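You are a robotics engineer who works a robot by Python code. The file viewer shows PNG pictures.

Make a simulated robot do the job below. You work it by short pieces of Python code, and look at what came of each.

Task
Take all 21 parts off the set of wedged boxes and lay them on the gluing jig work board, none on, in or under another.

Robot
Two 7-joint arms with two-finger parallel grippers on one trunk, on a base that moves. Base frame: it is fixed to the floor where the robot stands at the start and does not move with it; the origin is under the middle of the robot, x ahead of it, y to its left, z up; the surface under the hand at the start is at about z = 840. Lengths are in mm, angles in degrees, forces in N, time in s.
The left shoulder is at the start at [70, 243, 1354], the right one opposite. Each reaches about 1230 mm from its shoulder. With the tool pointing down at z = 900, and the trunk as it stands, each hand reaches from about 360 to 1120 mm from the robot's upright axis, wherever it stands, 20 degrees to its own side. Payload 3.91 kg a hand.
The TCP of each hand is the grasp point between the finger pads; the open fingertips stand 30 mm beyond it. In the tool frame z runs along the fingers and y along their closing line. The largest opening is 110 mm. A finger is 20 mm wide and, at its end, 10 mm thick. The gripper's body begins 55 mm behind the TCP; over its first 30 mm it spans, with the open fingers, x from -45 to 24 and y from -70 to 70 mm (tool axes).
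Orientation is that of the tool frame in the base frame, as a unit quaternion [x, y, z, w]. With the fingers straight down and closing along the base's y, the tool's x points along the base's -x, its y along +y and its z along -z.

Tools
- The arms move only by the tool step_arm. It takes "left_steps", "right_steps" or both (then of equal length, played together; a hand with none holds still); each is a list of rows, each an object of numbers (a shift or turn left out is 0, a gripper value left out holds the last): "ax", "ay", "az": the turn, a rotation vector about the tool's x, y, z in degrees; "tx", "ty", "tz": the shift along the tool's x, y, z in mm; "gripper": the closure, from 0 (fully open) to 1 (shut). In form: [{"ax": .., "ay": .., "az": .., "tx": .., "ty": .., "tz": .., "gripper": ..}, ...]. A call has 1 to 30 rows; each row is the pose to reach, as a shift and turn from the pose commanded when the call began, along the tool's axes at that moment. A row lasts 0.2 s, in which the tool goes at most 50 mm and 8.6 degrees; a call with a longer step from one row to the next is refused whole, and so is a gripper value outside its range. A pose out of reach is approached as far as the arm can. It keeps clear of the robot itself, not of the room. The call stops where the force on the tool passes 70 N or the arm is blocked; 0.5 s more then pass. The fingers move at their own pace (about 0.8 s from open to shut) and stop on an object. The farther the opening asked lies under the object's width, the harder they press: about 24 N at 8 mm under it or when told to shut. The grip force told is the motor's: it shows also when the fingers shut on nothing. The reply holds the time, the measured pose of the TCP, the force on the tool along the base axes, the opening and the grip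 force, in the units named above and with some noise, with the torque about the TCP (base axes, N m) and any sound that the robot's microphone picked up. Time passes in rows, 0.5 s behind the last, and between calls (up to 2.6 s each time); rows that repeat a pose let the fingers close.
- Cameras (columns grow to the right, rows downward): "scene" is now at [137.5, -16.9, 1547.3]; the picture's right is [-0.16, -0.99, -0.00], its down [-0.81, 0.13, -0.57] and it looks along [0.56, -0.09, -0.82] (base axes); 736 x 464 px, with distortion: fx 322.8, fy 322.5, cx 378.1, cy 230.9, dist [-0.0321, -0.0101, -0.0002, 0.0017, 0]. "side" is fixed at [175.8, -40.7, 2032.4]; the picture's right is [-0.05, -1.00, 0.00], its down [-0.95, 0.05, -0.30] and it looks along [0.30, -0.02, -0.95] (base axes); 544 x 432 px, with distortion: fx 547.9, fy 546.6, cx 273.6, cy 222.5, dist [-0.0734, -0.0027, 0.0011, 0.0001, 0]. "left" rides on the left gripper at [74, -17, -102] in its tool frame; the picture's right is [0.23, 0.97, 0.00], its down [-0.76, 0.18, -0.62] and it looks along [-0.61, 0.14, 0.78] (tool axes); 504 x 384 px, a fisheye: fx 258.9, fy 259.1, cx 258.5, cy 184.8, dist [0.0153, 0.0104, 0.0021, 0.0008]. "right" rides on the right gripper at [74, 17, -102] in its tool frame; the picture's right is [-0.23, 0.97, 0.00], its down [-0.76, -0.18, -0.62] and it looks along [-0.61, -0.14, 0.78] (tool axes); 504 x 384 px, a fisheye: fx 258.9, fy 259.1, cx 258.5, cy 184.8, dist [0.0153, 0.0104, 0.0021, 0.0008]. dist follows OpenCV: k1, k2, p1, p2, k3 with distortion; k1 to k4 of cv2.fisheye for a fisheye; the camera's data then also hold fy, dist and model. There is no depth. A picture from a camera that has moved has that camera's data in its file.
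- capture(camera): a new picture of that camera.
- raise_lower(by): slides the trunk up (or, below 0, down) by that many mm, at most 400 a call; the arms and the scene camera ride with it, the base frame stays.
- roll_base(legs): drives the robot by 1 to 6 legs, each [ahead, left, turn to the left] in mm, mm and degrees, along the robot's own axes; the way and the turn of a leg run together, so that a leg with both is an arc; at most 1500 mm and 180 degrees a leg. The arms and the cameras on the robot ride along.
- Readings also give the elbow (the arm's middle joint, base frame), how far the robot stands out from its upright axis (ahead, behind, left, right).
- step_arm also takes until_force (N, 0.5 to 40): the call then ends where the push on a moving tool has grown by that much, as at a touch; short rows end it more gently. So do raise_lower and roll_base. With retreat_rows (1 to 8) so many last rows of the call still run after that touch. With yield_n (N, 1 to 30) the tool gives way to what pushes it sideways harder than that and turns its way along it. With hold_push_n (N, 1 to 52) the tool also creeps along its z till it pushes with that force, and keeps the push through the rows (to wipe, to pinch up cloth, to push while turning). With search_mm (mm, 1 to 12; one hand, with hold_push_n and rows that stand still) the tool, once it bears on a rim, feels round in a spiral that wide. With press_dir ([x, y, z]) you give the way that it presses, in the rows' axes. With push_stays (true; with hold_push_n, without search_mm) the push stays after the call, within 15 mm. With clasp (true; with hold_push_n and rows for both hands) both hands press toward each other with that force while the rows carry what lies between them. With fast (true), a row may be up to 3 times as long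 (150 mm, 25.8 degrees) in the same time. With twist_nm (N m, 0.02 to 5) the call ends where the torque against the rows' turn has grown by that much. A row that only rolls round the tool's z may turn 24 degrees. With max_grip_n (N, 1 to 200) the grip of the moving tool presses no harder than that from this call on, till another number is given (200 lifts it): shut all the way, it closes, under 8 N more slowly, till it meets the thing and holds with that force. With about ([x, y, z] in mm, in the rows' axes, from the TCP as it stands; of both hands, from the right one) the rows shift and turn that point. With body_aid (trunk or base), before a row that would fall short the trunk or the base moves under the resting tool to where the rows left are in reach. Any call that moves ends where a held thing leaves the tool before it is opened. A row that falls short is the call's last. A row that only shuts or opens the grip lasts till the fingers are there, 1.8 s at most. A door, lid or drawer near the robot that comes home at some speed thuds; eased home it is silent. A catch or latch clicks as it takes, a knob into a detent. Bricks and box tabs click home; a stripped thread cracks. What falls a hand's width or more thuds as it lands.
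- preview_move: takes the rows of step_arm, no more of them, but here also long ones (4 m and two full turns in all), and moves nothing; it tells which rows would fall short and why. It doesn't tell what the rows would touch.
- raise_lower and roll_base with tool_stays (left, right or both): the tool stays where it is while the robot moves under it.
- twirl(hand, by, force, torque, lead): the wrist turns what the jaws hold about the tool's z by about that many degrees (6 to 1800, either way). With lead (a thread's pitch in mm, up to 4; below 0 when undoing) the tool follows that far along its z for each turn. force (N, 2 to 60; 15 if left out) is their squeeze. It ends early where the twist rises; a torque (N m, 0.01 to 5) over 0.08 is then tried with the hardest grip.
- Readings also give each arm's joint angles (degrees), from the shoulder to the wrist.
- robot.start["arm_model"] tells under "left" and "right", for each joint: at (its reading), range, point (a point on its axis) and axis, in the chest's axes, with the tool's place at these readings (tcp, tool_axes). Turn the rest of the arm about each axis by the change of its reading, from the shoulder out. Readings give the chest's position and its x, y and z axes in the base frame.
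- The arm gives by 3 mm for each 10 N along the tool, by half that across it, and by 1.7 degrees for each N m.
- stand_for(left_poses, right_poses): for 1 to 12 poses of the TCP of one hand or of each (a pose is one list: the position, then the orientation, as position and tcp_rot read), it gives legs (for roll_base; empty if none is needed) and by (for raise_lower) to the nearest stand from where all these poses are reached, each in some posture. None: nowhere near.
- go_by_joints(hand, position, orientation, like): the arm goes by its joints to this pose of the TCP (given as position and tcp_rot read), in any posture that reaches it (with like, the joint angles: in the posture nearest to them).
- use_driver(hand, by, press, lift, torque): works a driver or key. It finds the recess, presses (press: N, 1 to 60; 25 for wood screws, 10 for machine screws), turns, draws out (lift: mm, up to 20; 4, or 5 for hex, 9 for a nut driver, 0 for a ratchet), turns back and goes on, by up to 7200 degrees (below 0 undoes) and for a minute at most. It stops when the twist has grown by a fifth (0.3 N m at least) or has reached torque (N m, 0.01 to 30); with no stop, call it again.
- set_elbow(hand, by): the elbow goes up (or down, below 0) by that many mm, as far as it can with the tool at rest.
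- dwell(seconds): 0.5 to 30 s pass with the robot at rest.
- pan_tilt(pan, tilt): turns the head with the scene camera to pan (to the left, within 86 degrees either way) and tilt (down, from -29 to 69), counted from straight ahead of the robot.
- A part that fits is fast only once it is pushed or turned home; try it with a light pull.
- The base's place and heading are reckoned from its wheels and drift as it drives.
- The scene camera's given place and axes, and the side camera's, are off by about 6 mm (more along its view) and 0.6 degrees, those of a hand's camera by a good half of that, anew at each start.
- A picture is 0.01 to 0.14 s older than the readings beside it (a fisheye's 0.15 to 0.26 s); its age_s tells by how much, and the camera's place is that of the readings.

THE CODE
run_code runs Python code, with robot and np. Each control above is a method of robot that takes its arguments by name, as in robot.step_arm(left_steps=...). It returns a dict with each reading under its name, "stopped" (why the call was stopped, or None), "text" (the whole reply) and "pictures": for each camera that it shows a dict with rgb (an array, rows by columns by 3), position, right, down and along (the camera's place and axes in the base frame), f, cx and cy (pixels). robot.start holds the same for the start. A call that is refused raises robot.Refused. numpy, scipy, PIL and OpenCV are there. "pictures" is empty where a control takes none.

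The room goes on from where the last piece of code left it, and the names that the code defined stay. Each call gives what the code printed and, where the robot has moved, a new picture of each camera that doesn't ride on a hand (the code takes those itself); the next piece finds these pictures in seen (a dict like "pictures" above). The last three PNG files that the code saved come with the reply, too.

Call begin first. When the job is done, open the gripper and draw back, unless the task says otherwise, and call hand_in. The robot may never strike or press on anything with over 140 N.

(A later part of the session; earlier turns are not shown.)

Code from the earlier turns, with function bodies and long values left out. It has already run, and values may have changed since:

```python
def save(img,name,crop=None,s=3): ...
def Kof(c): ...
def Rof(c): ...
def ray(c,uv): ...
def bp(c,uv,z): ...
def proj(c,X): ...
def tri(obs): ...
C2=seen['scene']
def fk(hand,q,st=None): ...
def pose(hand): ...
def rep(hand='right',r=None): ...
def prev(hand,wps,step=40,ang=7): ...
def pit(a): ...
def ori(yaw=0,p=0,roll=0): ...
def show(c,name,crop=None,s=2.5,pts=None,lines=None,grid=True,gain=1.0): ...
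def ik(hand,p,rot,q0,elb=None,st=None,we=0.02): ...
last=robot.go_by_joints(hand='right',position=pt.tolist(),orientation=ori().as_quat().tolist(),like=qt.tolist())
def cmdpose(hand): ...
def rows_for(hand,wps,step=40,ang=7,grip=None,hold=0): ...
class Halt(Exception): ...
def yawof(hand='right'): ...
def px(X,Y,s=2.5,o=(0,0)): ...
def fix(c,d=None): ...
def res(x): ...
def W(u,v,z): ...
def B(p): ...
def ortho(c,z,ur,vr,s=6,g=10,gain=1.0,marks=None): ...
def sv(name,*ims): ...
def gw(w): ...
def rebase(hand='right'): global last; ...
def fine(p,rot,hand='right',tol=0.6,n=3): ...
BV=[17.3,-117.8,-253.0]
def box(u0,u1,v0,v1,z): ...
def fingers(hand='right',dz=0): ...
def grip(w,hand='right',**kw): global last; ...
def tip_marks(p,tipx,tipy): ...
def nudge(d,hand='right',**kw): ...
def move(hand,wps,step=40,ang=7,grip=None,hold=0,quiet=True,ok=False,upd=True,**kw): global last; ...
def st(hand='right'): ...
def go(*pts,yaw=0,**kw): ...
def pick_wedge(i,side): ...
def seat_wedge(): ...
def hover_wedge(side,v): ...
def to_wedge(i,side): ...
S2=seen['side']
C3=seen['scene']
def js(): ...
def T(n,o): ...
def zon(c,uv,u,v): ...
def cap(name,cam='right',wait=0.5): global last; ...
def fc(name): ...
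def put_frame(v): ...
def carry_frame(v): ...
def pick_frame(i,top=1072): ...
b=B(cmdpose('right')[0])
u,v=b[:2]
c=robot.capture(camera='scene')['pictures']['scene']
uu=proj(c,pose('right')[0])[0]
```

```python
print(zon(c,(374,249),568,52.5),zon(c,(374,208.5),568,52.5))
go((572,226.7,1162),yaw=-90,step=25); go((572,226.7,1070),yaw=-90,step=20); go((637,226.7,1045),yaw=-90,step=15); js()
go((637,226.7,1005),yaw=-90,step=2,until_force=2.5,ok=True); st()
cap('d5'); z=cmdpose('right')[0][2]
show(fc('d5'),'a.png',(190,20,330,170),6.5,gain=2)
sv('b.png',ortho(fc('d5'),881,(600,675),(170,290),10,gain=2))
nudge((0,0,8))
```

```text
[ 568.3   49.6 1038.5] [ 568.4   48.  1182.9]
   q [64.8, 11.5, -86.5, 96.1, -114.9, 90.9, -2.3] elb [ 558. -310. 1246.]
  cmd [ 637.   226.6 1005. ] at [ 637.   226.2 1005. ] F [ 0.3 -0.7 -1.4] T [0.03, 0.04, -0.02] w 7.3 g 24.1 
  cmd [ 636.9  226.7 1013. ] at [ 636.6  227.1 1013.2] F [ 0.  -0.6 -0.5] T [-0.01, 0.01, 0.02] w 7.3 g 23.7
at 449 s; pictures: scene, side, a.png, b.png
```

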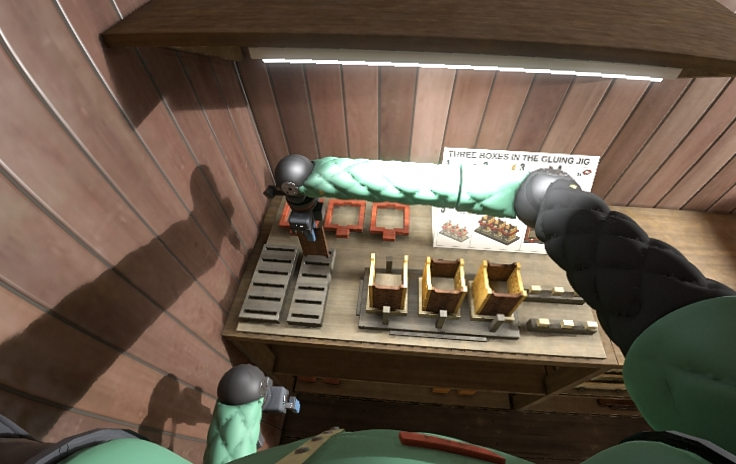

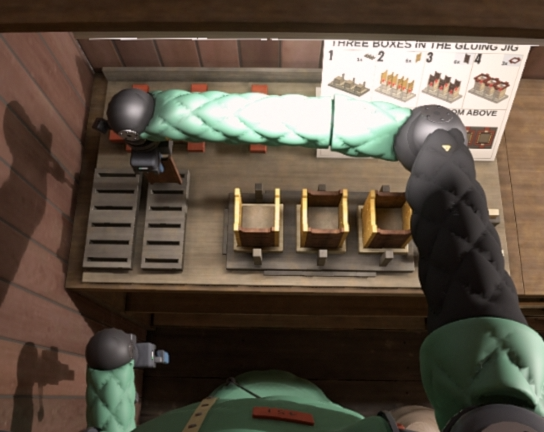

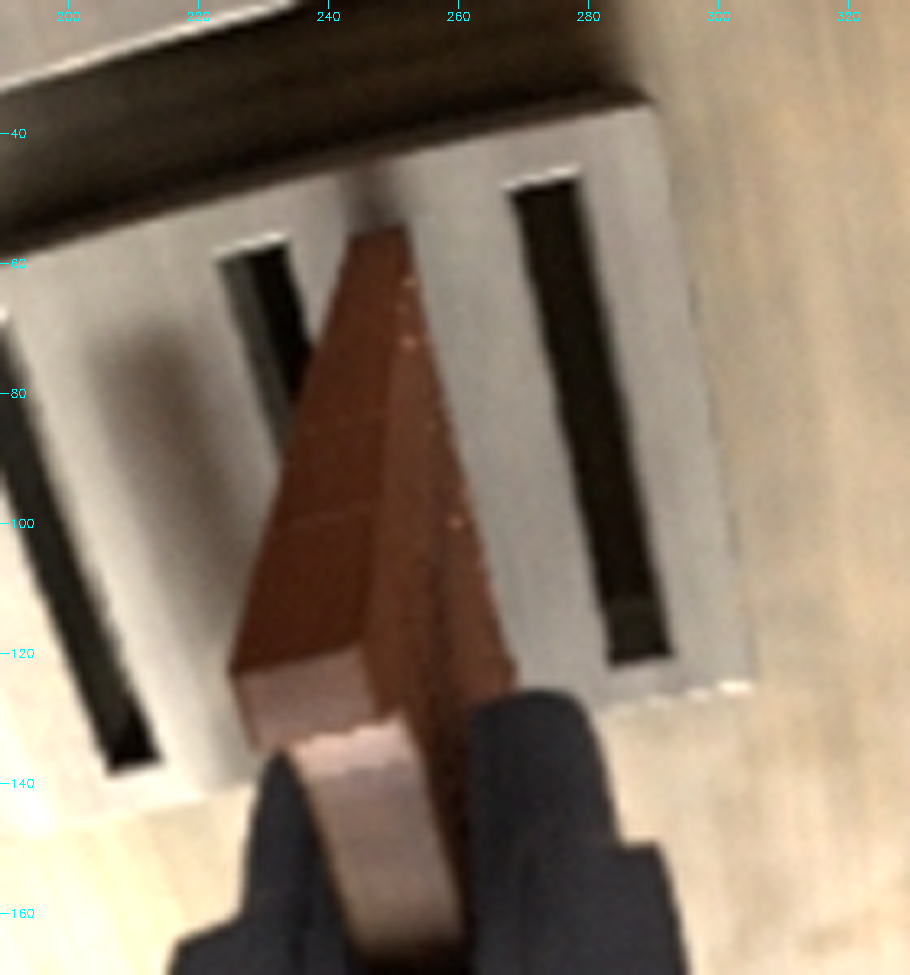

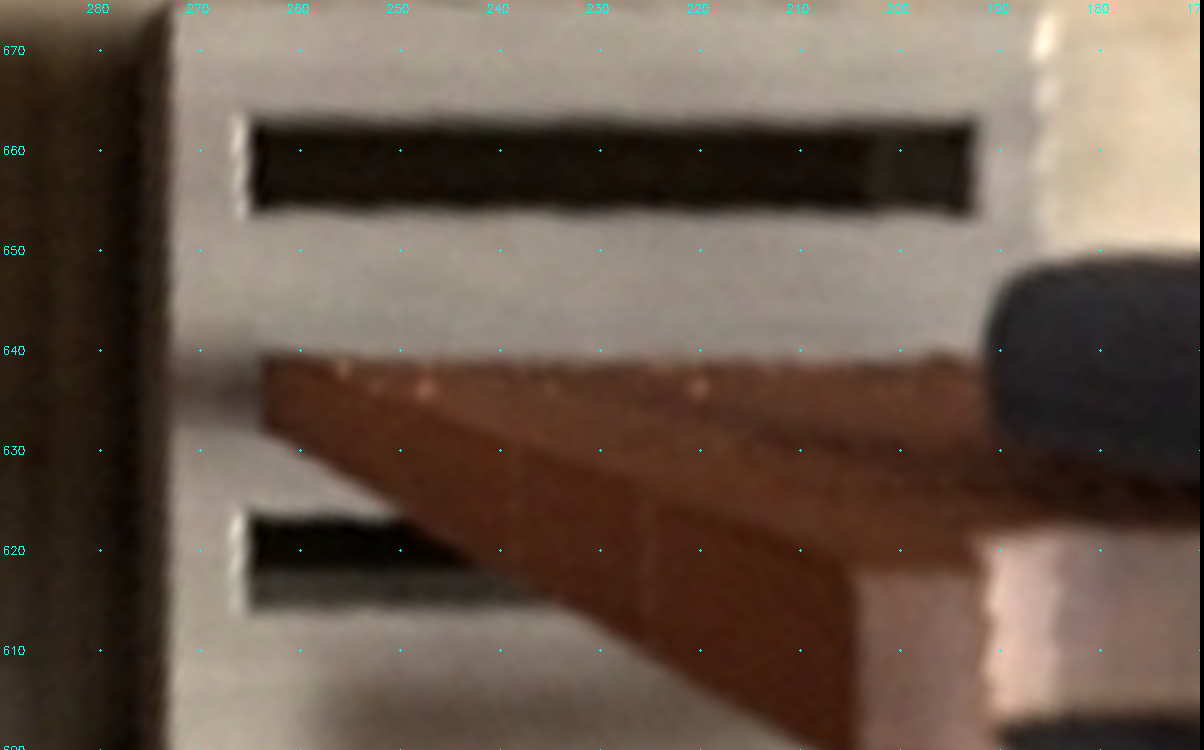

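```python
def look_slot(us,vs,L,name='a.png',z=880):
    cap('s'); sv(name,ortho(fc('s'),z,(us-22,us+22),(vs-L/2-14,vs+L/2+14),11,g=5,gain=2.2))
go((659.7,226.9,1013),yaw=-90,step=10); go((659.7,226.9,1005.5),yaw=-90,step=3,until_force=2.5); st()
look_slot(658,228,72)
```

```text
cmd [ 659.6  226.8 1005.6] at [ 658.8  225.9 1005.9] F [ 0.7 -0.3 -1.2] T [0.0, -0.04, 0.01] w 7.3 g 23.9
at 452 s; pictures: scene, side, a.png
```

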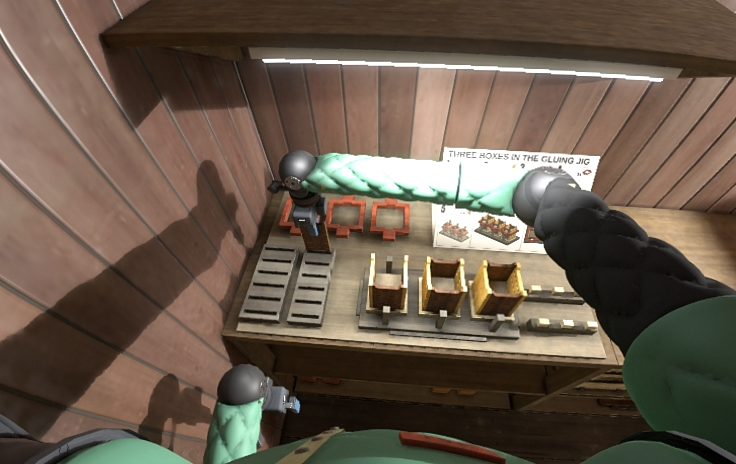

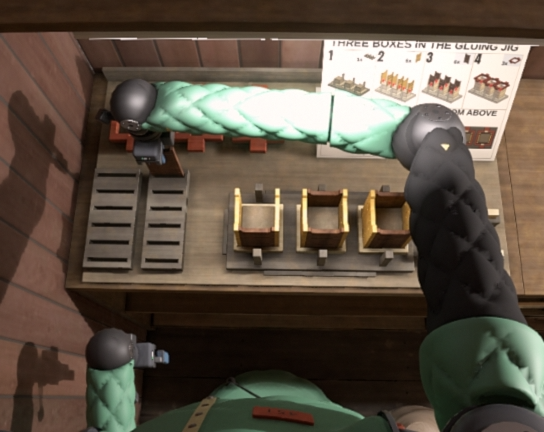

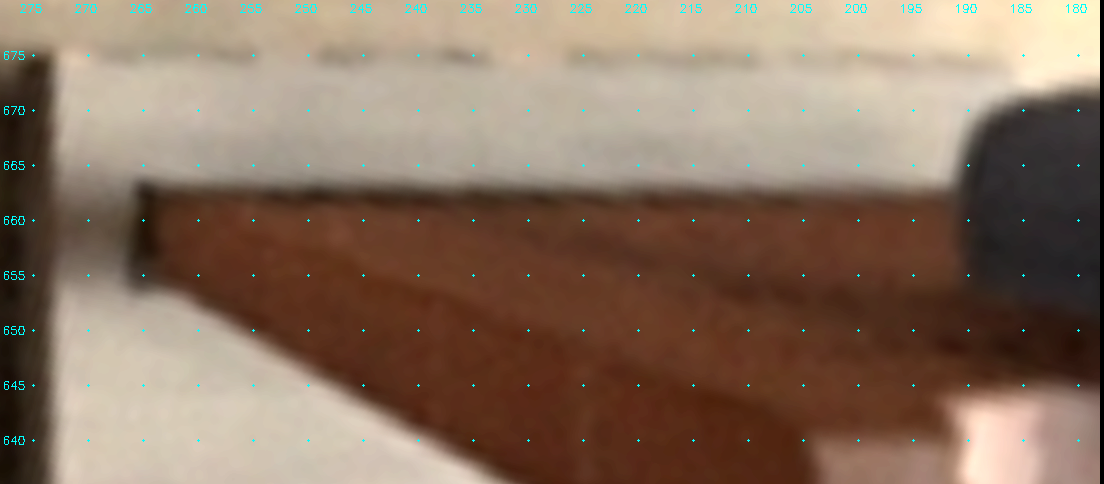

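```python
def seat_wall(yaw,zrim=997,zend=970,zok=982):
    b=B(cmdpose('right')[0])
    go((b[0],b[1],zrim),yaw=yaw,step=1.2,until_force=2.5,ok=True); st()
    if last['stopped']:
        nudge((0,0,3)); return False
    b=B(cmdpose('right')[0])
    go((b[0],b[1],zend),yaw=yaw,step=1.5,until_force=4,ok=True); st()
    z=pose('right')[0][2]
    if not (last['stopped'] and z<zok): raise Halt('depth')
    return True
nudge((0,0.7,0)); print(seat_wall(-90))
look_slot(658,228,72)
```

```text
cmd [ 659.6  227.3 1005.6] at [ 659.9  226.5 1006.1] F [ 0.2 -0.2 -0.5] T [0.01, 0.02, -0.03] w 7.3 g 24.0 
  cmd [659.5 227.4 997.1] at [658.8 227.6 997.5] F [-1.1 -0.2 -0.9] T [0.0, 0.12, -0.03] w 7.3 g 24.1 
  cmd [659.5 227.4 976.4] at [659.  227.6 976.4] F [-0.7 -0.1 -1.1] T [-0.02, -0.0, 0.01] w 7.3 g 24.0 STOP
True
at 459 s; pictures: scene, side, a.png
```

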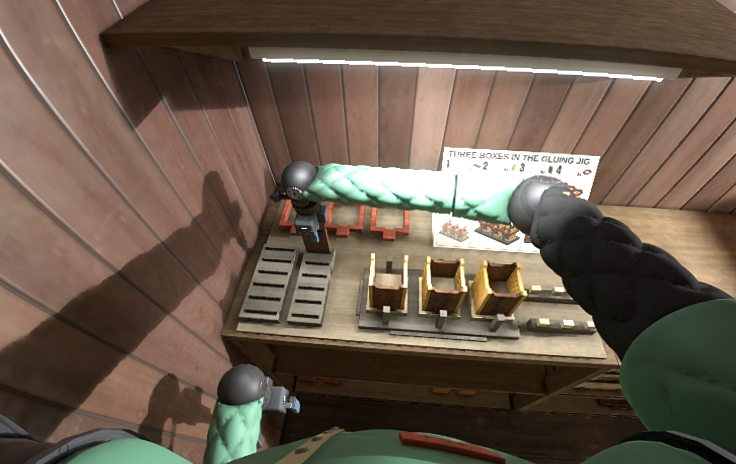

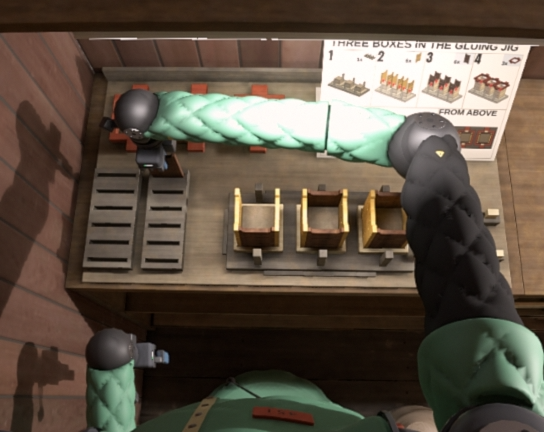

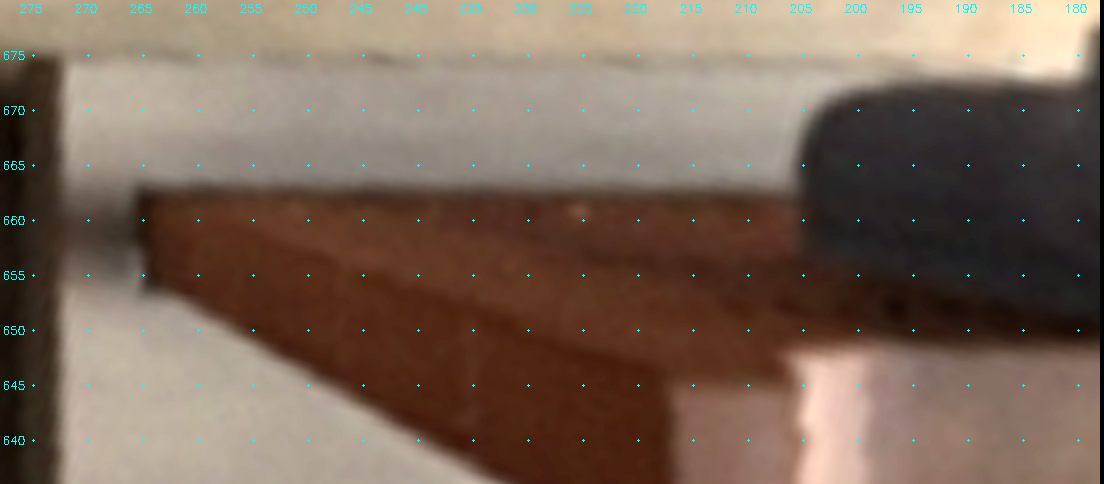

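```python
SU=[658.4-39.55*k for k in range(6)]
def release_wall(yaw):
    grip(19); b=B(cmdpose('right')[0])
    go((b[0],b[1],1035),yaw=yaw,step=5,until_force=4)
    go((b[0],b[1],1075),yaw=yaw,step=15)
def pick_wall(u,v,yaw):
    go((u,v,1075),yaw=yaw,step=25,ang=8,grip=gw(28)); js()
    go((u,v,1045),yaw=yaw,step=12); cap('d1')
    go((u,v,998),yaw=yaw,step=5,until_force=4)
    grip(0); assert 6<last['right_grip_width']<9
    b=B(cmdpose('right')[0]); u,v=b[:2]
    go((u,v,1010),yaw=yaw,step=1.5,until_force=7); st()
    go((u,v,1050),yaw=yaw,step=3,until_force=5)
    go((u,v,1148),yaw=yaw,step=5,until_force=5)
    go((u,v,1160),yaw=yaw,step=6); st(); js()
def hover_dark(k):
    b=B(cmdpose('right')[0]); us=SU[k]+1.1; vs=227.4
    um=min(us,572)
    go((min(b[0],572),130,1160),(um,vs,1160),yaw=-90,step=25); js()
    if us>572: go((um,vs,1070),(us,vs,1045),yaw=-90,step=15)
    else: go((us,vs,1045),yaw=-90,step=15)
    go((us,vs,1013),yaw=-90,step=8,until_force=4); go((us,vs,1005.5),yaw=-90,step=3,until_force=2.5,ok=True); st(); js()
    look_slot(SU[k],228,72)
release_wall(-90)
pick_wall(492.3,17.5,-90); hover_dark(1)
show('s','b.png',(150,0,400,220),4,gain=1.6)
```

```text
cmd [659.5 227.4 976.4] at [660.1 227.6 974.3] F [ 0.4  0.2 -1.4] T [-0.02, -0.02, -0.05] w 19.3 g 0.0 
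   q [61.6, 34.3, -87.9, 128.8, -117.4, 93.4, 7.3] elb [ 480. -517. 1254.]
  cmd [492.3  17.6 997.8] at [492.5  18.6 996.8] F [ 0.4 -0.2 -0.8] T [0.01, -0.02, 0.02] w 7.1 g 23.9 
  cmd [ 492.4   17.6 1010. ] at [ 492.6   17.3 1010.1] F [-0.2 -0.2 -0.6] T [-0.01, 0.01, -0.01] w 7.1 g 23.9 
  cmd [ 492.2   17.6 1160.1] at [ 491.2   17.5 1160.5] F [ 0.4 -0.1 -0.6] T [-0.0, 0.01, 0.0] w 7.1 g 23.8 
   q [66.1, 33.8, -82.3, 132.5, -108.8, 99.0, 10.0] elb [ 503. -511. 1290.]
   q [71.8, 11.6, -85.2, 107.6, -107.3, 96.0, 8.4] elb [ 581. -316. 1310.]
  cmd [ 619.8  227.3 1005.5] at [ 618.9  226.7 1005.5] F [ 0.9  0.8 -1.1] T [0.01, -0.03, -0.02] w 7.1 g 24.2 
   q [65.3, 11.4, -91.8, 96.0, -115.2, 86.1, 0.1] elb [ 560. -314. 1251.]
at 492 s; pictures: scene, side, a.png, b.png
```

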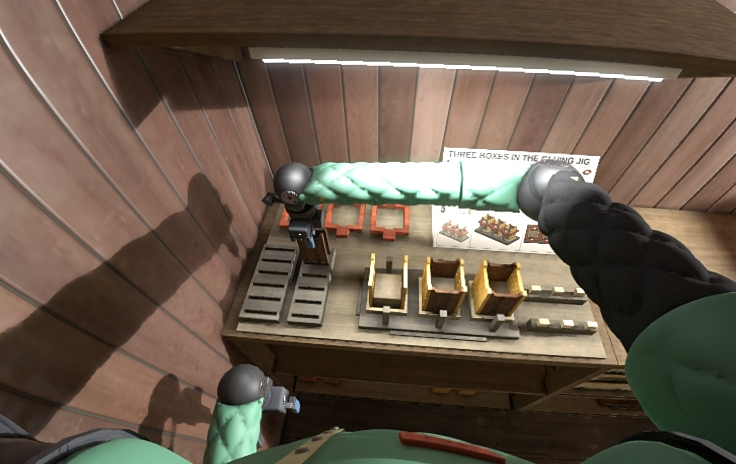

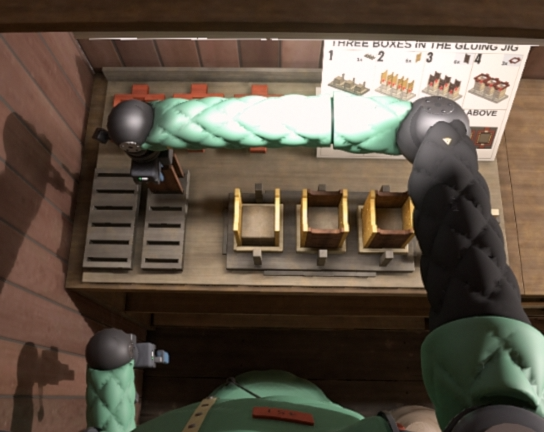

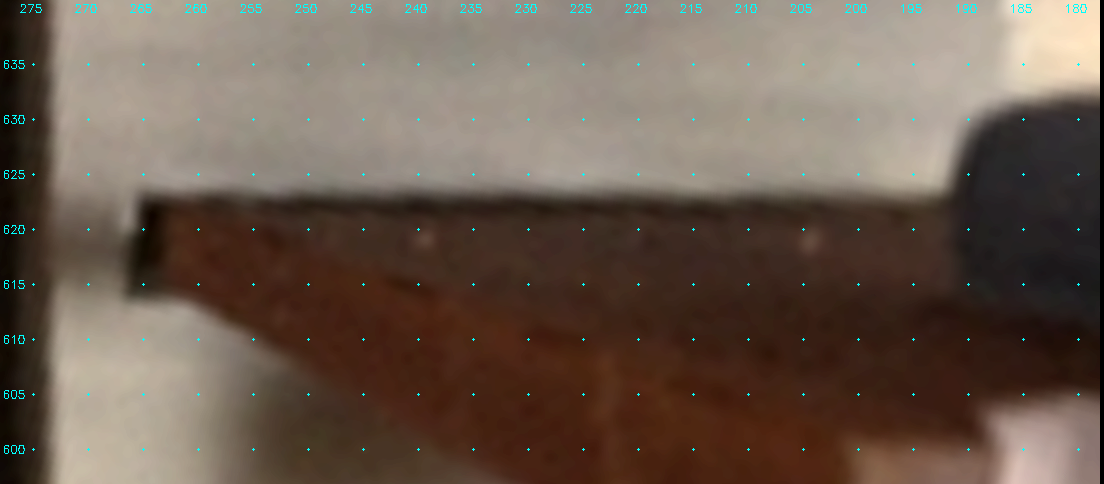

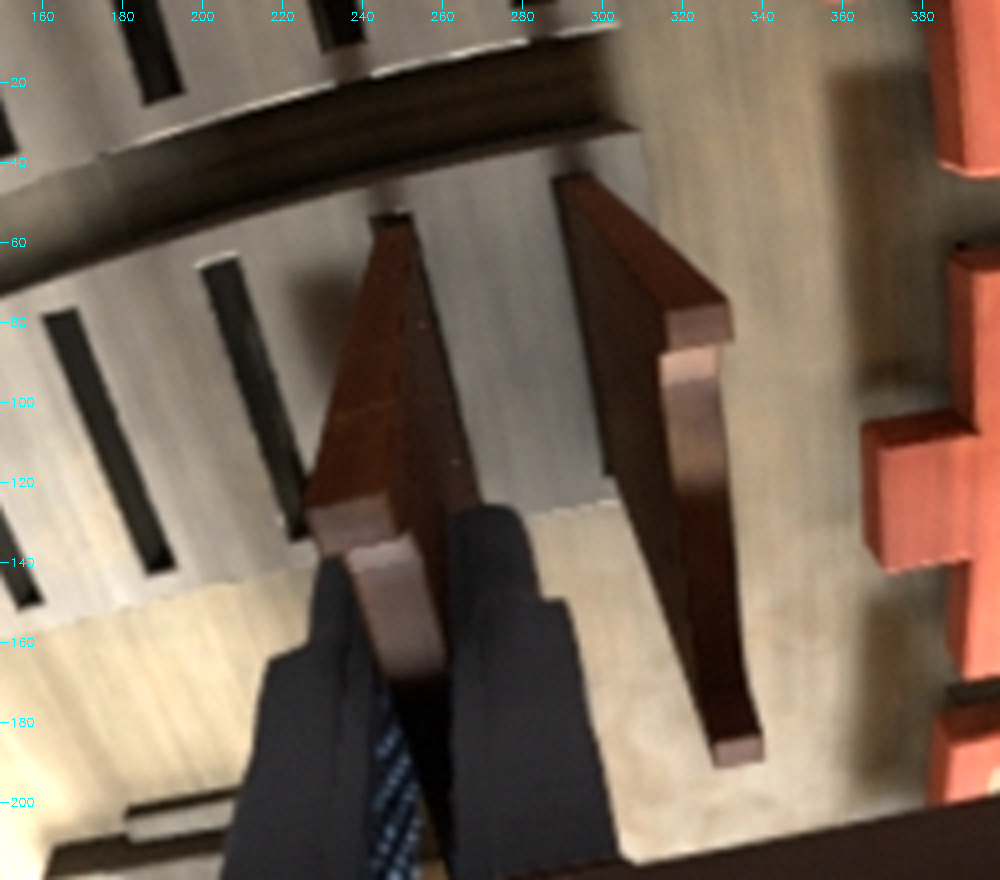

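```python
def finish(d,yaw,us,vs,L):
    nudge((d[0],d[1],0))
    if not seat_wall(yaw):
        look_slot(us,vs,L); raise Halt('rim')
    release_wall(yaw)
finish((0.3,1.4),-90,SU[1],228,72)
pick_wall(572.4,BV[1],-90); hover_dark(2)
```

```text
cmd [ 620.   228.6 1005.6] at [ 619.9  228.  1006.4] F [-0.1  1.3 -1. ] T [0.02, -0.01, 0.03] w 7.1 g 23.7 
  cmd [619.9 228.8 997.1] at [619.1 230.1 997.9] F [-0.4 -1.   0.1] T [-0.14, 0.01, 0.04] w 7.1 g 24.2 
  cmd [619.9 228.8 974.8] at [618.5 229.4 974.8] F [-0.9  0.  -0.4] T [0.01, 0.06, 0.01] w 7.1 g 24.0 STOP
  cmd [619.9 228.8 974.8] at [618.5 229.3 974.7] F [-0.1 -0.4  0.3] T [-0.02, -0.08, 0.03] w 19.3 g 0.1 
   q [66.2, 50.1, -89.2, 126.5, -112.9, 85.2, -8.5] elb [ 414. -637. 1324.]
  cmd [ 572.2 -117.8  997.9] at [ 572.  -118.   998.8] F [ 0.9 -0.2 -0.1] T [0.04, -0.08, -0.01] w 7.2 g 24.0 
  cmd [ 572.1 -117.7 1010. ] at [ 571.8 -117.  1009.9] F [ 0.5 -0.4 -0.7] T [0.02, 0.02, -0.01] w 7.2 g 23.7 
  cmd [ 572.2 -117.9 1160.1] at [ 572.3 -118.5 1160.6] F [ 0.6 -0.2 -0.8] T [0.01, -0.03, 0.02] w 7.2 g 24.3 
   q [72.3, 50.9, -85.7, 129.9, -104.7, 89.8, -7.3] elb [ 421. -639. 1365.]
   q [73.6, 11.4, -86.9, 107.3, -105.9, 94.5, 9.0] elb [ 588. -315. 1326.]
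  cmd [ 580.5  227.4 1005.6] at [ 580.7  227.6 1006. ] F [ 0.7  0.6 -0.7] T [0.0, -0.01, -0.02] w 7.2 g 24.0 
   q [66.0, 11.4, -94.4, 100.0, -115.3, 85.5, 4.7] elb [ 560. -316. 1254.]
at 534 s; pictures: scene, side, a.png
```

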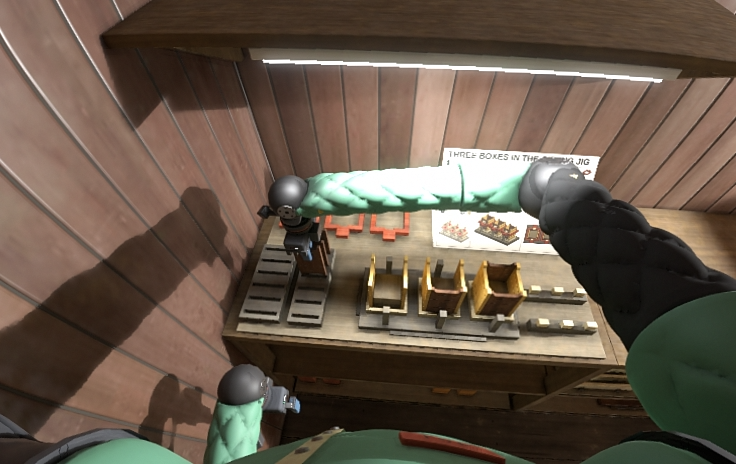

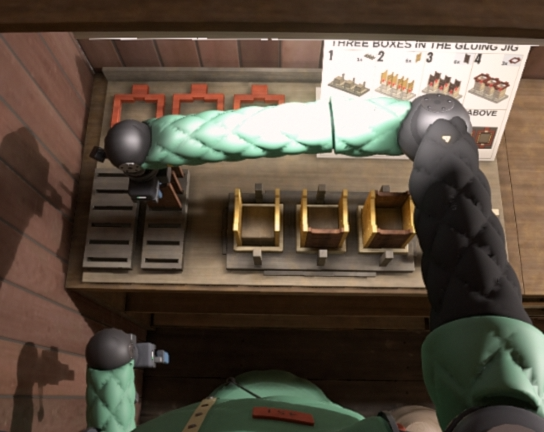

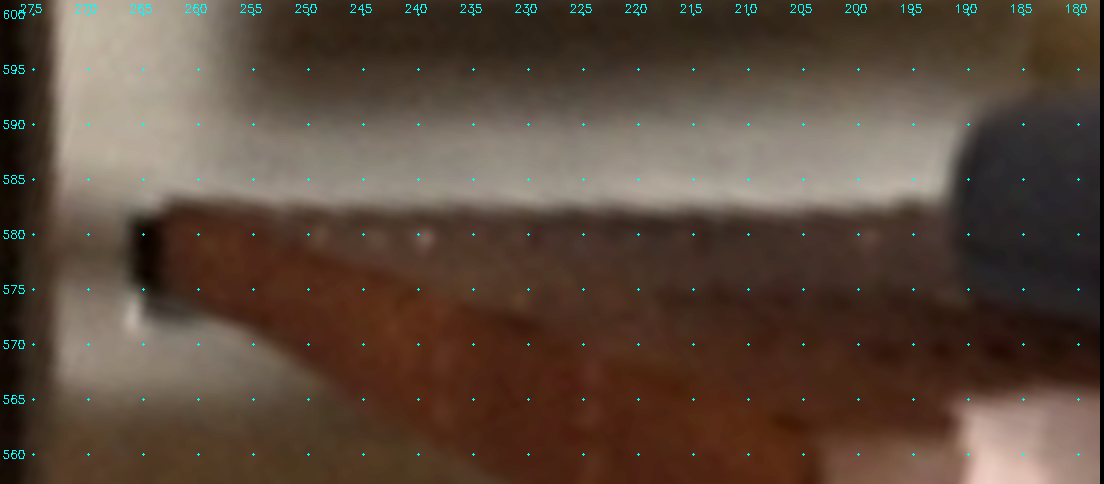

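```python
SU=[658.4,618.4,577.8,537.8,497.8,457.8]
def elbow_to(z):
    global last
    d=z-last['right_elbow'][2]
    if abs(d)>15:
        last=robot.set_elbow(hand='right',by=float(d)); js()
        if last['stopped']: print(last['stopped'])
finish((-2.0,1.1),-90,SU[2],228,72)
elbow_to(1235); st()
pick_wall(492.3,BV[1],-90); hover_dark(3)
```

```text
cmd [ 578.4  228.5 1005.6] at [ 578.4  228.1 1005.5] F [-0.1 -0.3  0.3] T [-0.02, 0.02, 0.01] w 7.2 g 23.7 
  cmd [578.4 228.5 997.1] at [577.8 228.9 997.9] F [ 0.5  0.3 -0.1] T [0.04, 0.03, 0.01] w 7.2 g 24.5 
  cmd [578.4 228.5 976.2] at [578.5 229.4 976.2] F [-0.4 -0.  -0.8] T [-0.01, 0.01, -0.01] w 7.2 g 24.2 STOP
  cmd [578.4 228.5 976.2] at [578.7 229.4 975.8] F [-0.2 -0.3 -0.2] T [-0.02, -0.01, 0.0] w 19.3 g 0.2 
   q [64.6, 11.4, -86.0, 103.5, -114.8, 94.4, 4.4] elb [ 556. -314. 1249.]
  cmd [ 578.4  228.5 1075.1] at [ 579.8  228.4 1076.9] F [-0.1 -0.1  0. ] T [0.02, -0.03, 0.02] w 19.3 g 0.0 
   q [59.4, 51.5, -86.1, 135.2, -117.9, 89.2, -2.6] elb [ 388. -644. 1293.]
  cmd [ 492.8 -118.   997.5] at [ 494.6 -119.   996. ] F [ 0.2 -0.4  0.3] T [0.02, 0.06, 0.04] w 7.4 g 24.1 
  cmd [ 492.6 -117.9 1010.1] at [ 491.7 -117.4 1010.3] F [-0.   0.1 -0.7] T [-0.01, -0.03, 0.01] w 7.4 g 24.3 
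  cmd [ 493.1 -118.1 1160. ] at [ 494.7 -118.5 1159.9] F [-0.   0.6 -0.3] T [0.02, 0.01, -0.02] w 7.4 g 24.1 
   q [65.3, 51.9, -81.3, 138.9, -108.6, 94.0, -0.9] elb [ 402. -645. 1330.]
   q [68.9, 10.9, -83.7, 110.7, -109.3, 99.0, 11.0] elb [ 572. -306. 1283.]
  cmd [ 539.   227.5 1005.6] at [ 539.3  227.9 1005.8] F [0.7 1.  0. ] T [-0.03, 0.01, 0.01] w 7.4 g 24.4 
   q [61.7, 11.4, -91.7, 104.1, -119.0, 89.8, 7.1] elb [ 543. -315. 1221.]
at 575 s; pictures: scene, side, a.png
```

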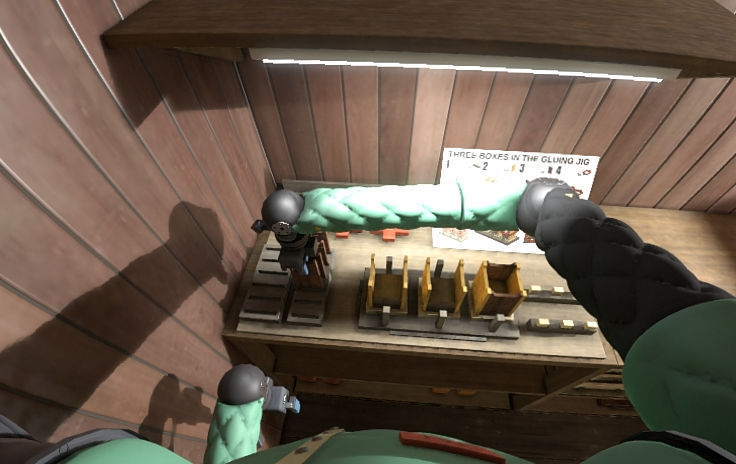

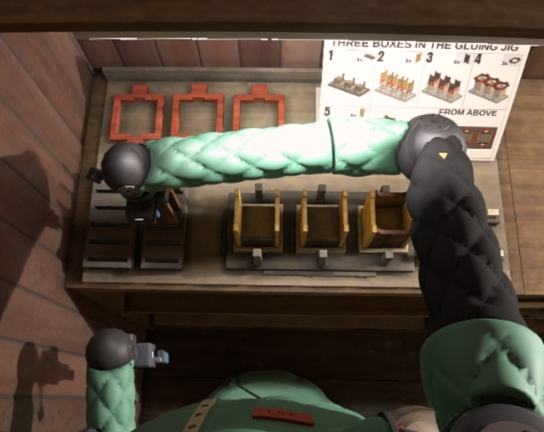

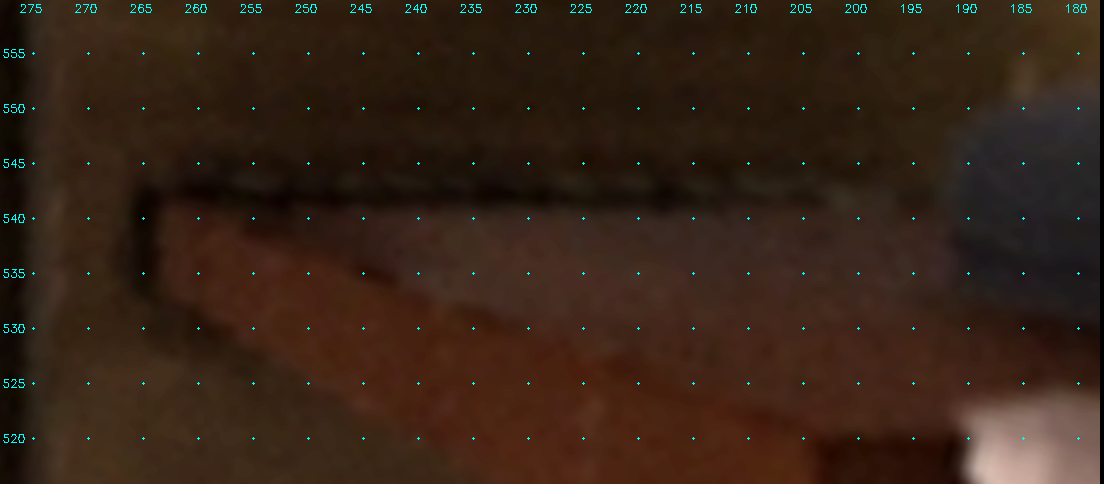

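```python
def look_slot(us,vs,L,name='a.png',z=880):
    cap('s'); im=ortho(fc('s'),z,(us-22,us+22),(vs-L/2-14,vs+L/2+14),11,g=5,gain=1)
    m=np.median(im[:,:300]); sv(name,ortho(fc('s'),z,(us-22,us+22),(vs-L/2-14,vs+L/2+14),11,g=5,gain=min(7,120/max(m,5))))
finish((0.3,0.9),-90,SU[3],228,72)
pick_wall(572.4,BV[2]-0.2,-90); hover_dark(4)
```

```text
cmd [ 539.3  228.3 1005.6] at [ 539.3  227.9 1005.8] F [ 0.3 -0.2 -0.6] T [0.03, -0.02, -0.02] w 7.4 g 24.0 
  cmd [539.2 228.3 997.1] at [539.1 228.1 997.7] F [-0.3 -0.9 -0.6] T [0.01, -0.01, -0.01] w 7.4 g 24.0 
  cmd [539.2 228.3 974.6] at [538.3 228.  974.6] F [-0.4 -0.1  0.4] T [0.02, 0.01, 0.04] w 7.4 g 24.1 STOP
  cmd [539.2 228.3 974.6] at [538.1 227.8 974.5] F [-1.   0.6  0. ] T [0.02, 0.02, -0.01] w 19.3 g 0.1 
   q [63.3, 65.2, -86.3, 128.1, -111.9, 80.9, -21.2] elb [ 306. -718. 1358.]
  cmd [ 572.3 -253.2  997.9] at [ 572.2 -253.4  996.9] F [ 0.1 -0.3 -0.5] T [-0.01, -0.0, 0.0] w 7.3 g 23.6 
  cmd [ 572.3 -253.3 1010. ] at [ 571.9 -253.4 1009.9] F [ 0.5  0.3 -0.3] T [0.01, -0.07, 0.0] w 7.3 g 23.8 
  cmd [ 572.2 -253.4 1160. ] at [ 571.6 -253.9 1160.3] F [-0.1 -0.5 -0.2] T [0.02, 0.03, -0.01] w 7.3 g 24.3 
   q [69.4, 66.8, -82.5, 131.6, -103.6, 86.7, -21.4] elb [ 302. -725. 1387.]
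   q [70.5, 10.2, -86.8, 114.1, -108.1, 97.7, 16.2] elb [ 578. -302. 1300.]
  cmd [ 498.8  227.5 1005.2] at [ 498.1  227.9 1003.8] F [-0.5 -0.2 -0.6] T [-0.02, -0.0, -0.01] w 7.3 g 23.9 
   q [62.9, 10.9, -95.3, 107.6, -118.8, 88.5, 12.4] elb [ 546. -308. 1228.]
at 617 s; pictures: scene, side, a.png
```

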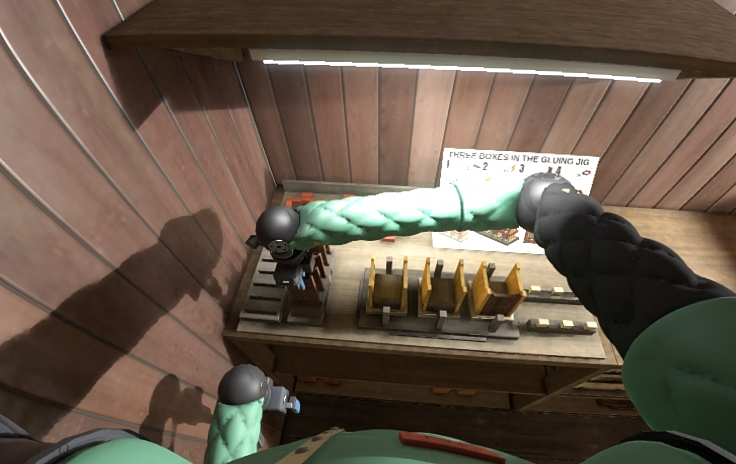

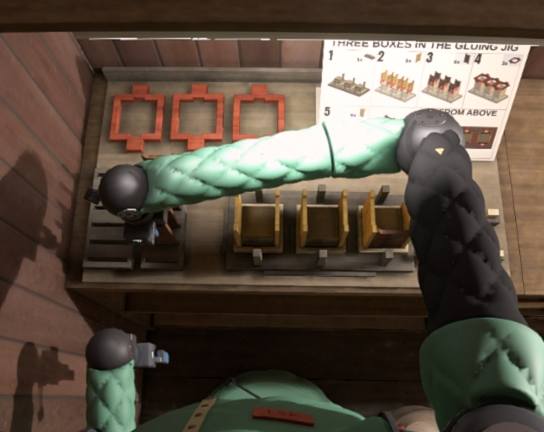

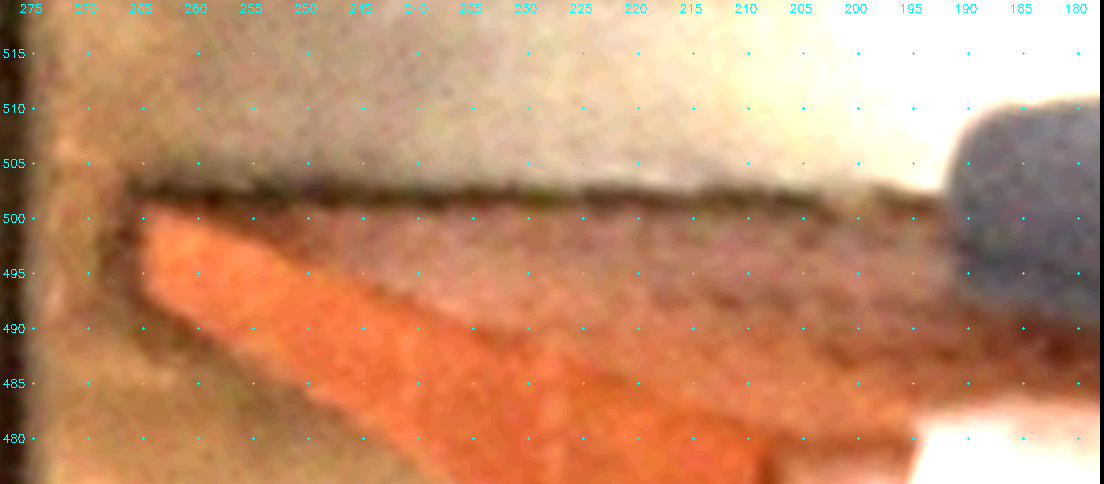

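```python
finish((0.5,0.0),-90,SU[4],228,72)
pick_wall(492.3,BV[2]-0.2,-90); hover_dark(5)
```

```text
cmd [ 499.3  227.3 1005. ] at [ 499.4  226.5 1004.3] F [1.4 1.  0. ] T [-0.02, -0.01, -0.01] w 7.3 g 24.0 
  cmd [ 499.3  227.3 1000.6] at [ 499.1  226.9 1000.6] F [ 0.  -0.4 -0.6] T [0.01, 0.0, -0.01] w 7.3 g 23.8 STOP
  cmd [ 499.4  227.3 1003.6] at [ 500.   227.  1003.7] F [-0.5  0.6 -0.5] T [0.0, -0.05, -0.02] w 7.3 g 23.7 
Traceback (most recent call last):
  File "code59", line 2, in <module>
    finish((0.5,0.0),-90,SU[4],228,72)
    ~~~~~~^^^^^^^^^^^^^^^^^^^^^^^^^^^^
  File "code56", line 5, in finish
    look_slot(us,vs,L); raise Halt('rim')
                        ^^^^^^^^^^^^^^^^^
Halt: rim
at 620 s; pictures: scene, side, a.png
```

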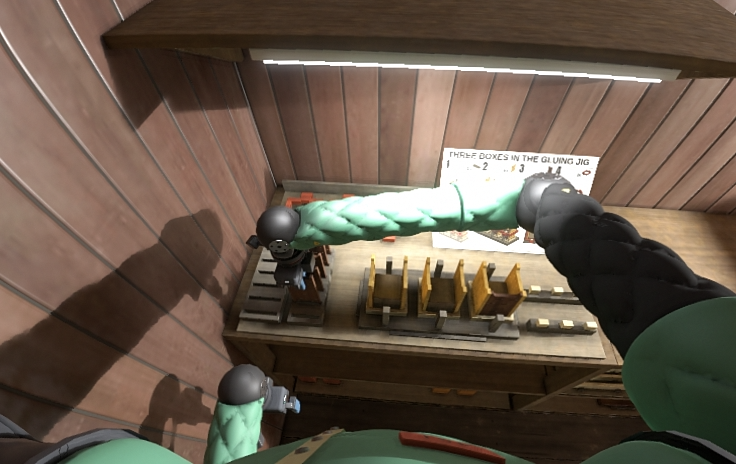

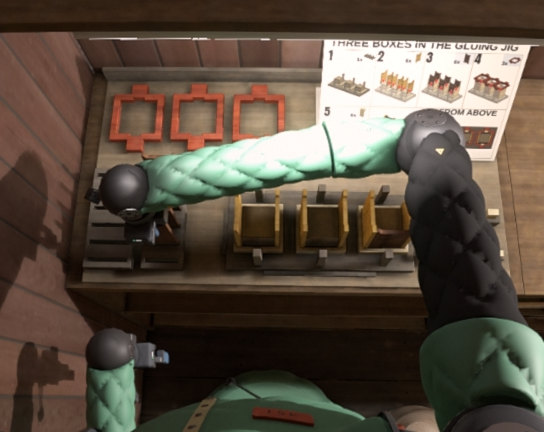

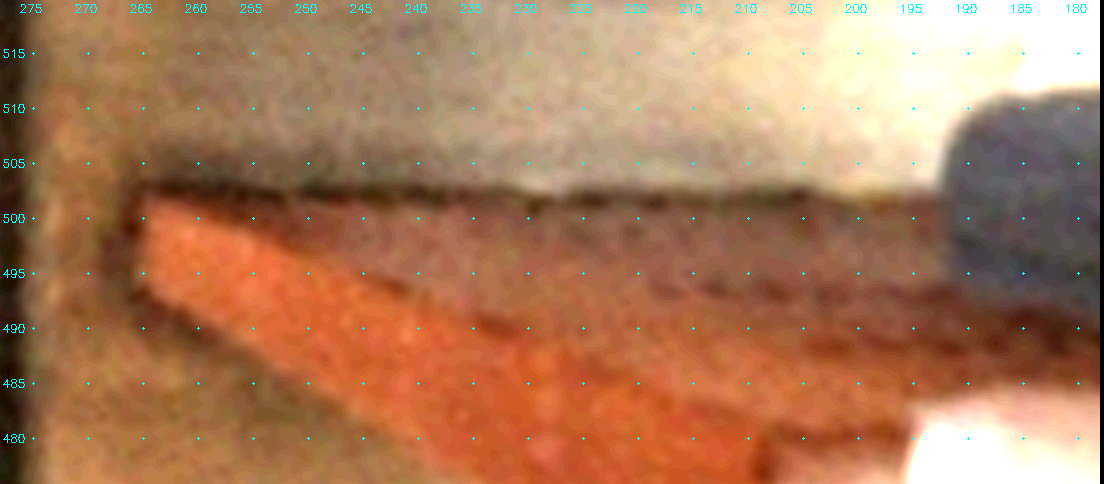

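```python
def FT(n=1.0):
    global last
    Fs=[];Ts=[]
    for i in range(3):
        last=robot.dwell(seconds=0.5); Fs.append(B(last['right_contact_force'])); Ts.append(B(last['right_ft_torque']))
    return np.mean(Fs,0),np.mean(Ts,0)
def probe(yaw):
    F0,T0=FT(); b=B(cmdpose('right')[0])
    go((b[0],b[1],997),yaw=yaw,step=1,until_force=2.5,ok=True)
    if not last['stopped']: print('in'); return None
    nudge((0,0,-1.3),upd=False); F,T=FT(); F-=F0; T-=T0
    print('F',F,'T',T.round(3).tolist(),'v of contact',(T[0]-0.123*F[1])/F[2]*1000)
    nudge((0,0,4.5))
probe(-90)
```

```text
cmd [499.4 227.3 999.4] at [499.4 228.5 998.4] F [ 0.4  0.2 -0.4] T [-0.02, 0.01, -0.01] w 7.3 g 23.9 
F [-0.2 -0.   0. ] T [-0.017, -0.001, 0.017] v of contact -454.7494632008703
  cmd [ 499.4  227.3 1003.9] at [ 499.6  227.7 1003.6] F [-0.3 -0.1 -0.6] T [0.02, -0.02, 0.03] w 7.3 g 24.1
at 626 s; pictures: scene, side
```

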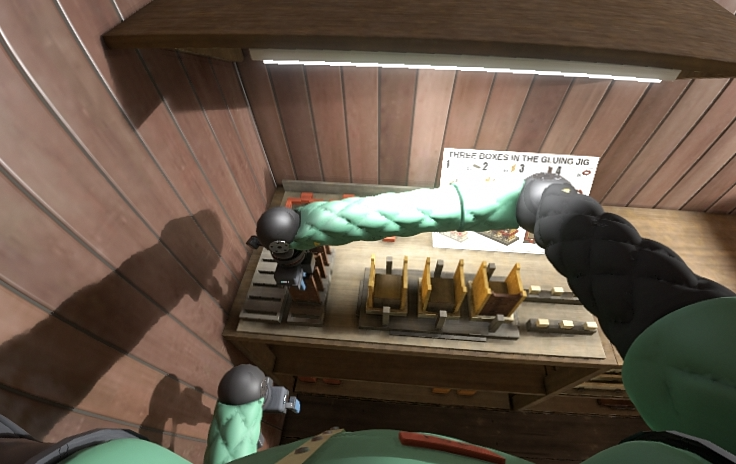

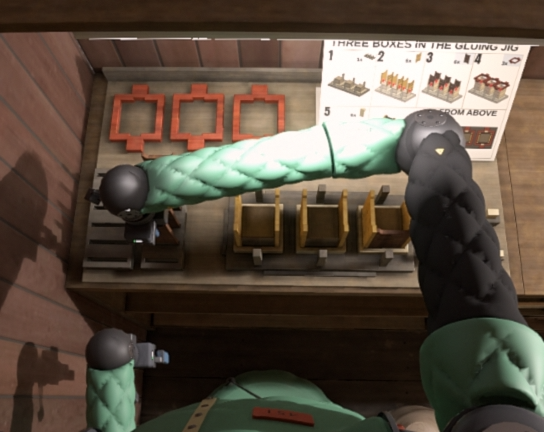

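```python
def probe(yaw,z0=1000.5):
    F0,T0=FT(); b=B(cmdpose('right')[0])
    for z in np.arange(z0,993,-0.7):
        go((b[0],b[1],z),yaw=yaw,step=2,upd=False,hold=1); F=B(last['right_contact_force'])-F0
        if F[2]>2.5:
            F,T=FT(); F-=F0; T-=T0
            print('z',z,'F',F,'T',T.round(3).tolist(),'v of contact',(T[0]-0.123*F[1])/F[2]*1000)
            go((b[0],b[1],1004),yaw=yaw,step=3); return False
    print('in'); return True
probe(-90); st()
```

```text
in
  cmd [499.4 227.3 993.5] at [499.7 226.4 992.7] F [-0.1  0.3 -1. ] T [-0.02, 0.01, -0.03] w 7.3 g 24.1
at 634 s; pictures: scene, side
```

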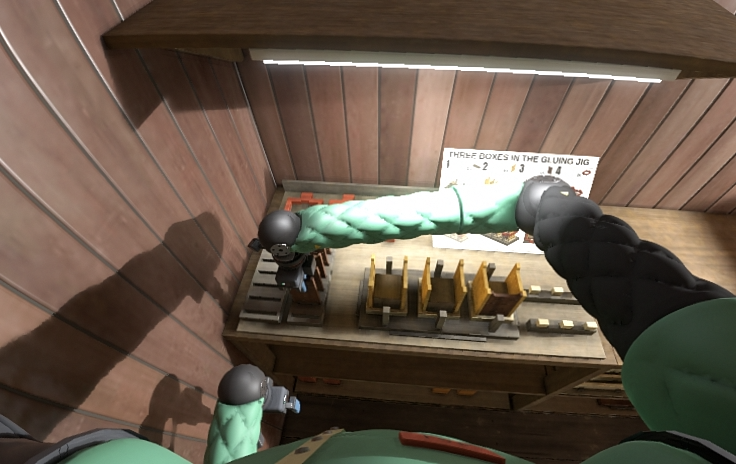

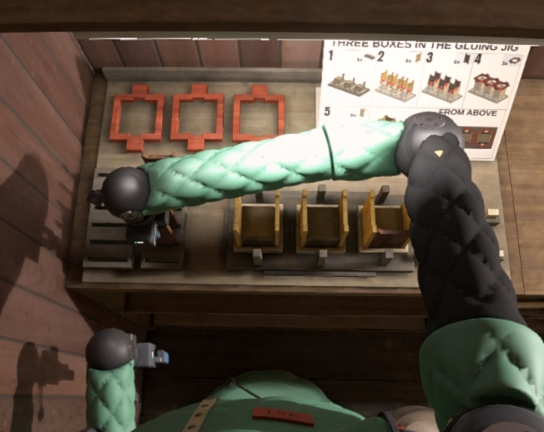

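```python
assert seat_wall(-90,zrim=990)
release_wall(-90)
pick_wall(492.3,BV[2]-0.2,-90); hover_dark(5)
```

```text
cmd [499.4 227.4 990.1] at [499.  227.7 990.7] F [ 1.  -1.5 -0.2] T [-0.02, 0.03, -0.01] w 7.3 g 24.4 
  cmd [499.4 227.4 975. ] at [499.1 227.6 975. ] F [-0.5  0.5 -0.6] T [-0.09, -0.01, 0.02] w 7.3 g 24.4 STOP
  cmd [499.4 227.4 975. ] at [498.8 227.8 974.4] F [-0.1  0.7 -0.6] T [-0.0, 0.03, 0.01] w 19.2 g 0.1 
   q [65.4, 68.9, -93.3, 137.0, -115.7, 79.1, -15.1] elb [ 279. -736. 1378.]
  cmd [ 492.1 -253.3  998.1] at [ 491.5 -253.8  998.5] F [-0.1 -0.  -0.4] T [0.01, 0.01, -0.01] w 7.3 g 24.5 
  cmd [ 492.1 -253.2 1010.2] at [ 491.9 -253.  1010.9] F [ 0.2  0.3 -0.2] T [0.01, 0.0, -0.01] w 7.3 g 23.6 
  cmd [ 492.2 -253.3 1160. ] at [ 492.4 -253.5 1159.8] F [-0.3 -0.5 -0.1] T [0.04, 0.02, 0.0] w 7.3 g 23.9 
   q [71.8, 70.7, -89.2, 140.7, -106.7, 84.5, -15.1] elb [ 273. -737. 1410.]
   q [72.9, 9.0, -89.8, 117.8, -106.6, 95.5, 22.0] elb [ 586. -288. 1314.]
  cmd [ 458.7  227.5 1005.6] at [ 458.1  228.1 1006.3] F [ 0.4 -0.1 -0.6] T [0.03, 0.0, -0.02] w 7.3 g 23.5 
   q [65.1, 9.6, -99.1, 110.9, -117.9, 87.5, 18.1] elb [ 557. -298. 1241.]
at 673 s; pictures: scene, side, a.png
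```

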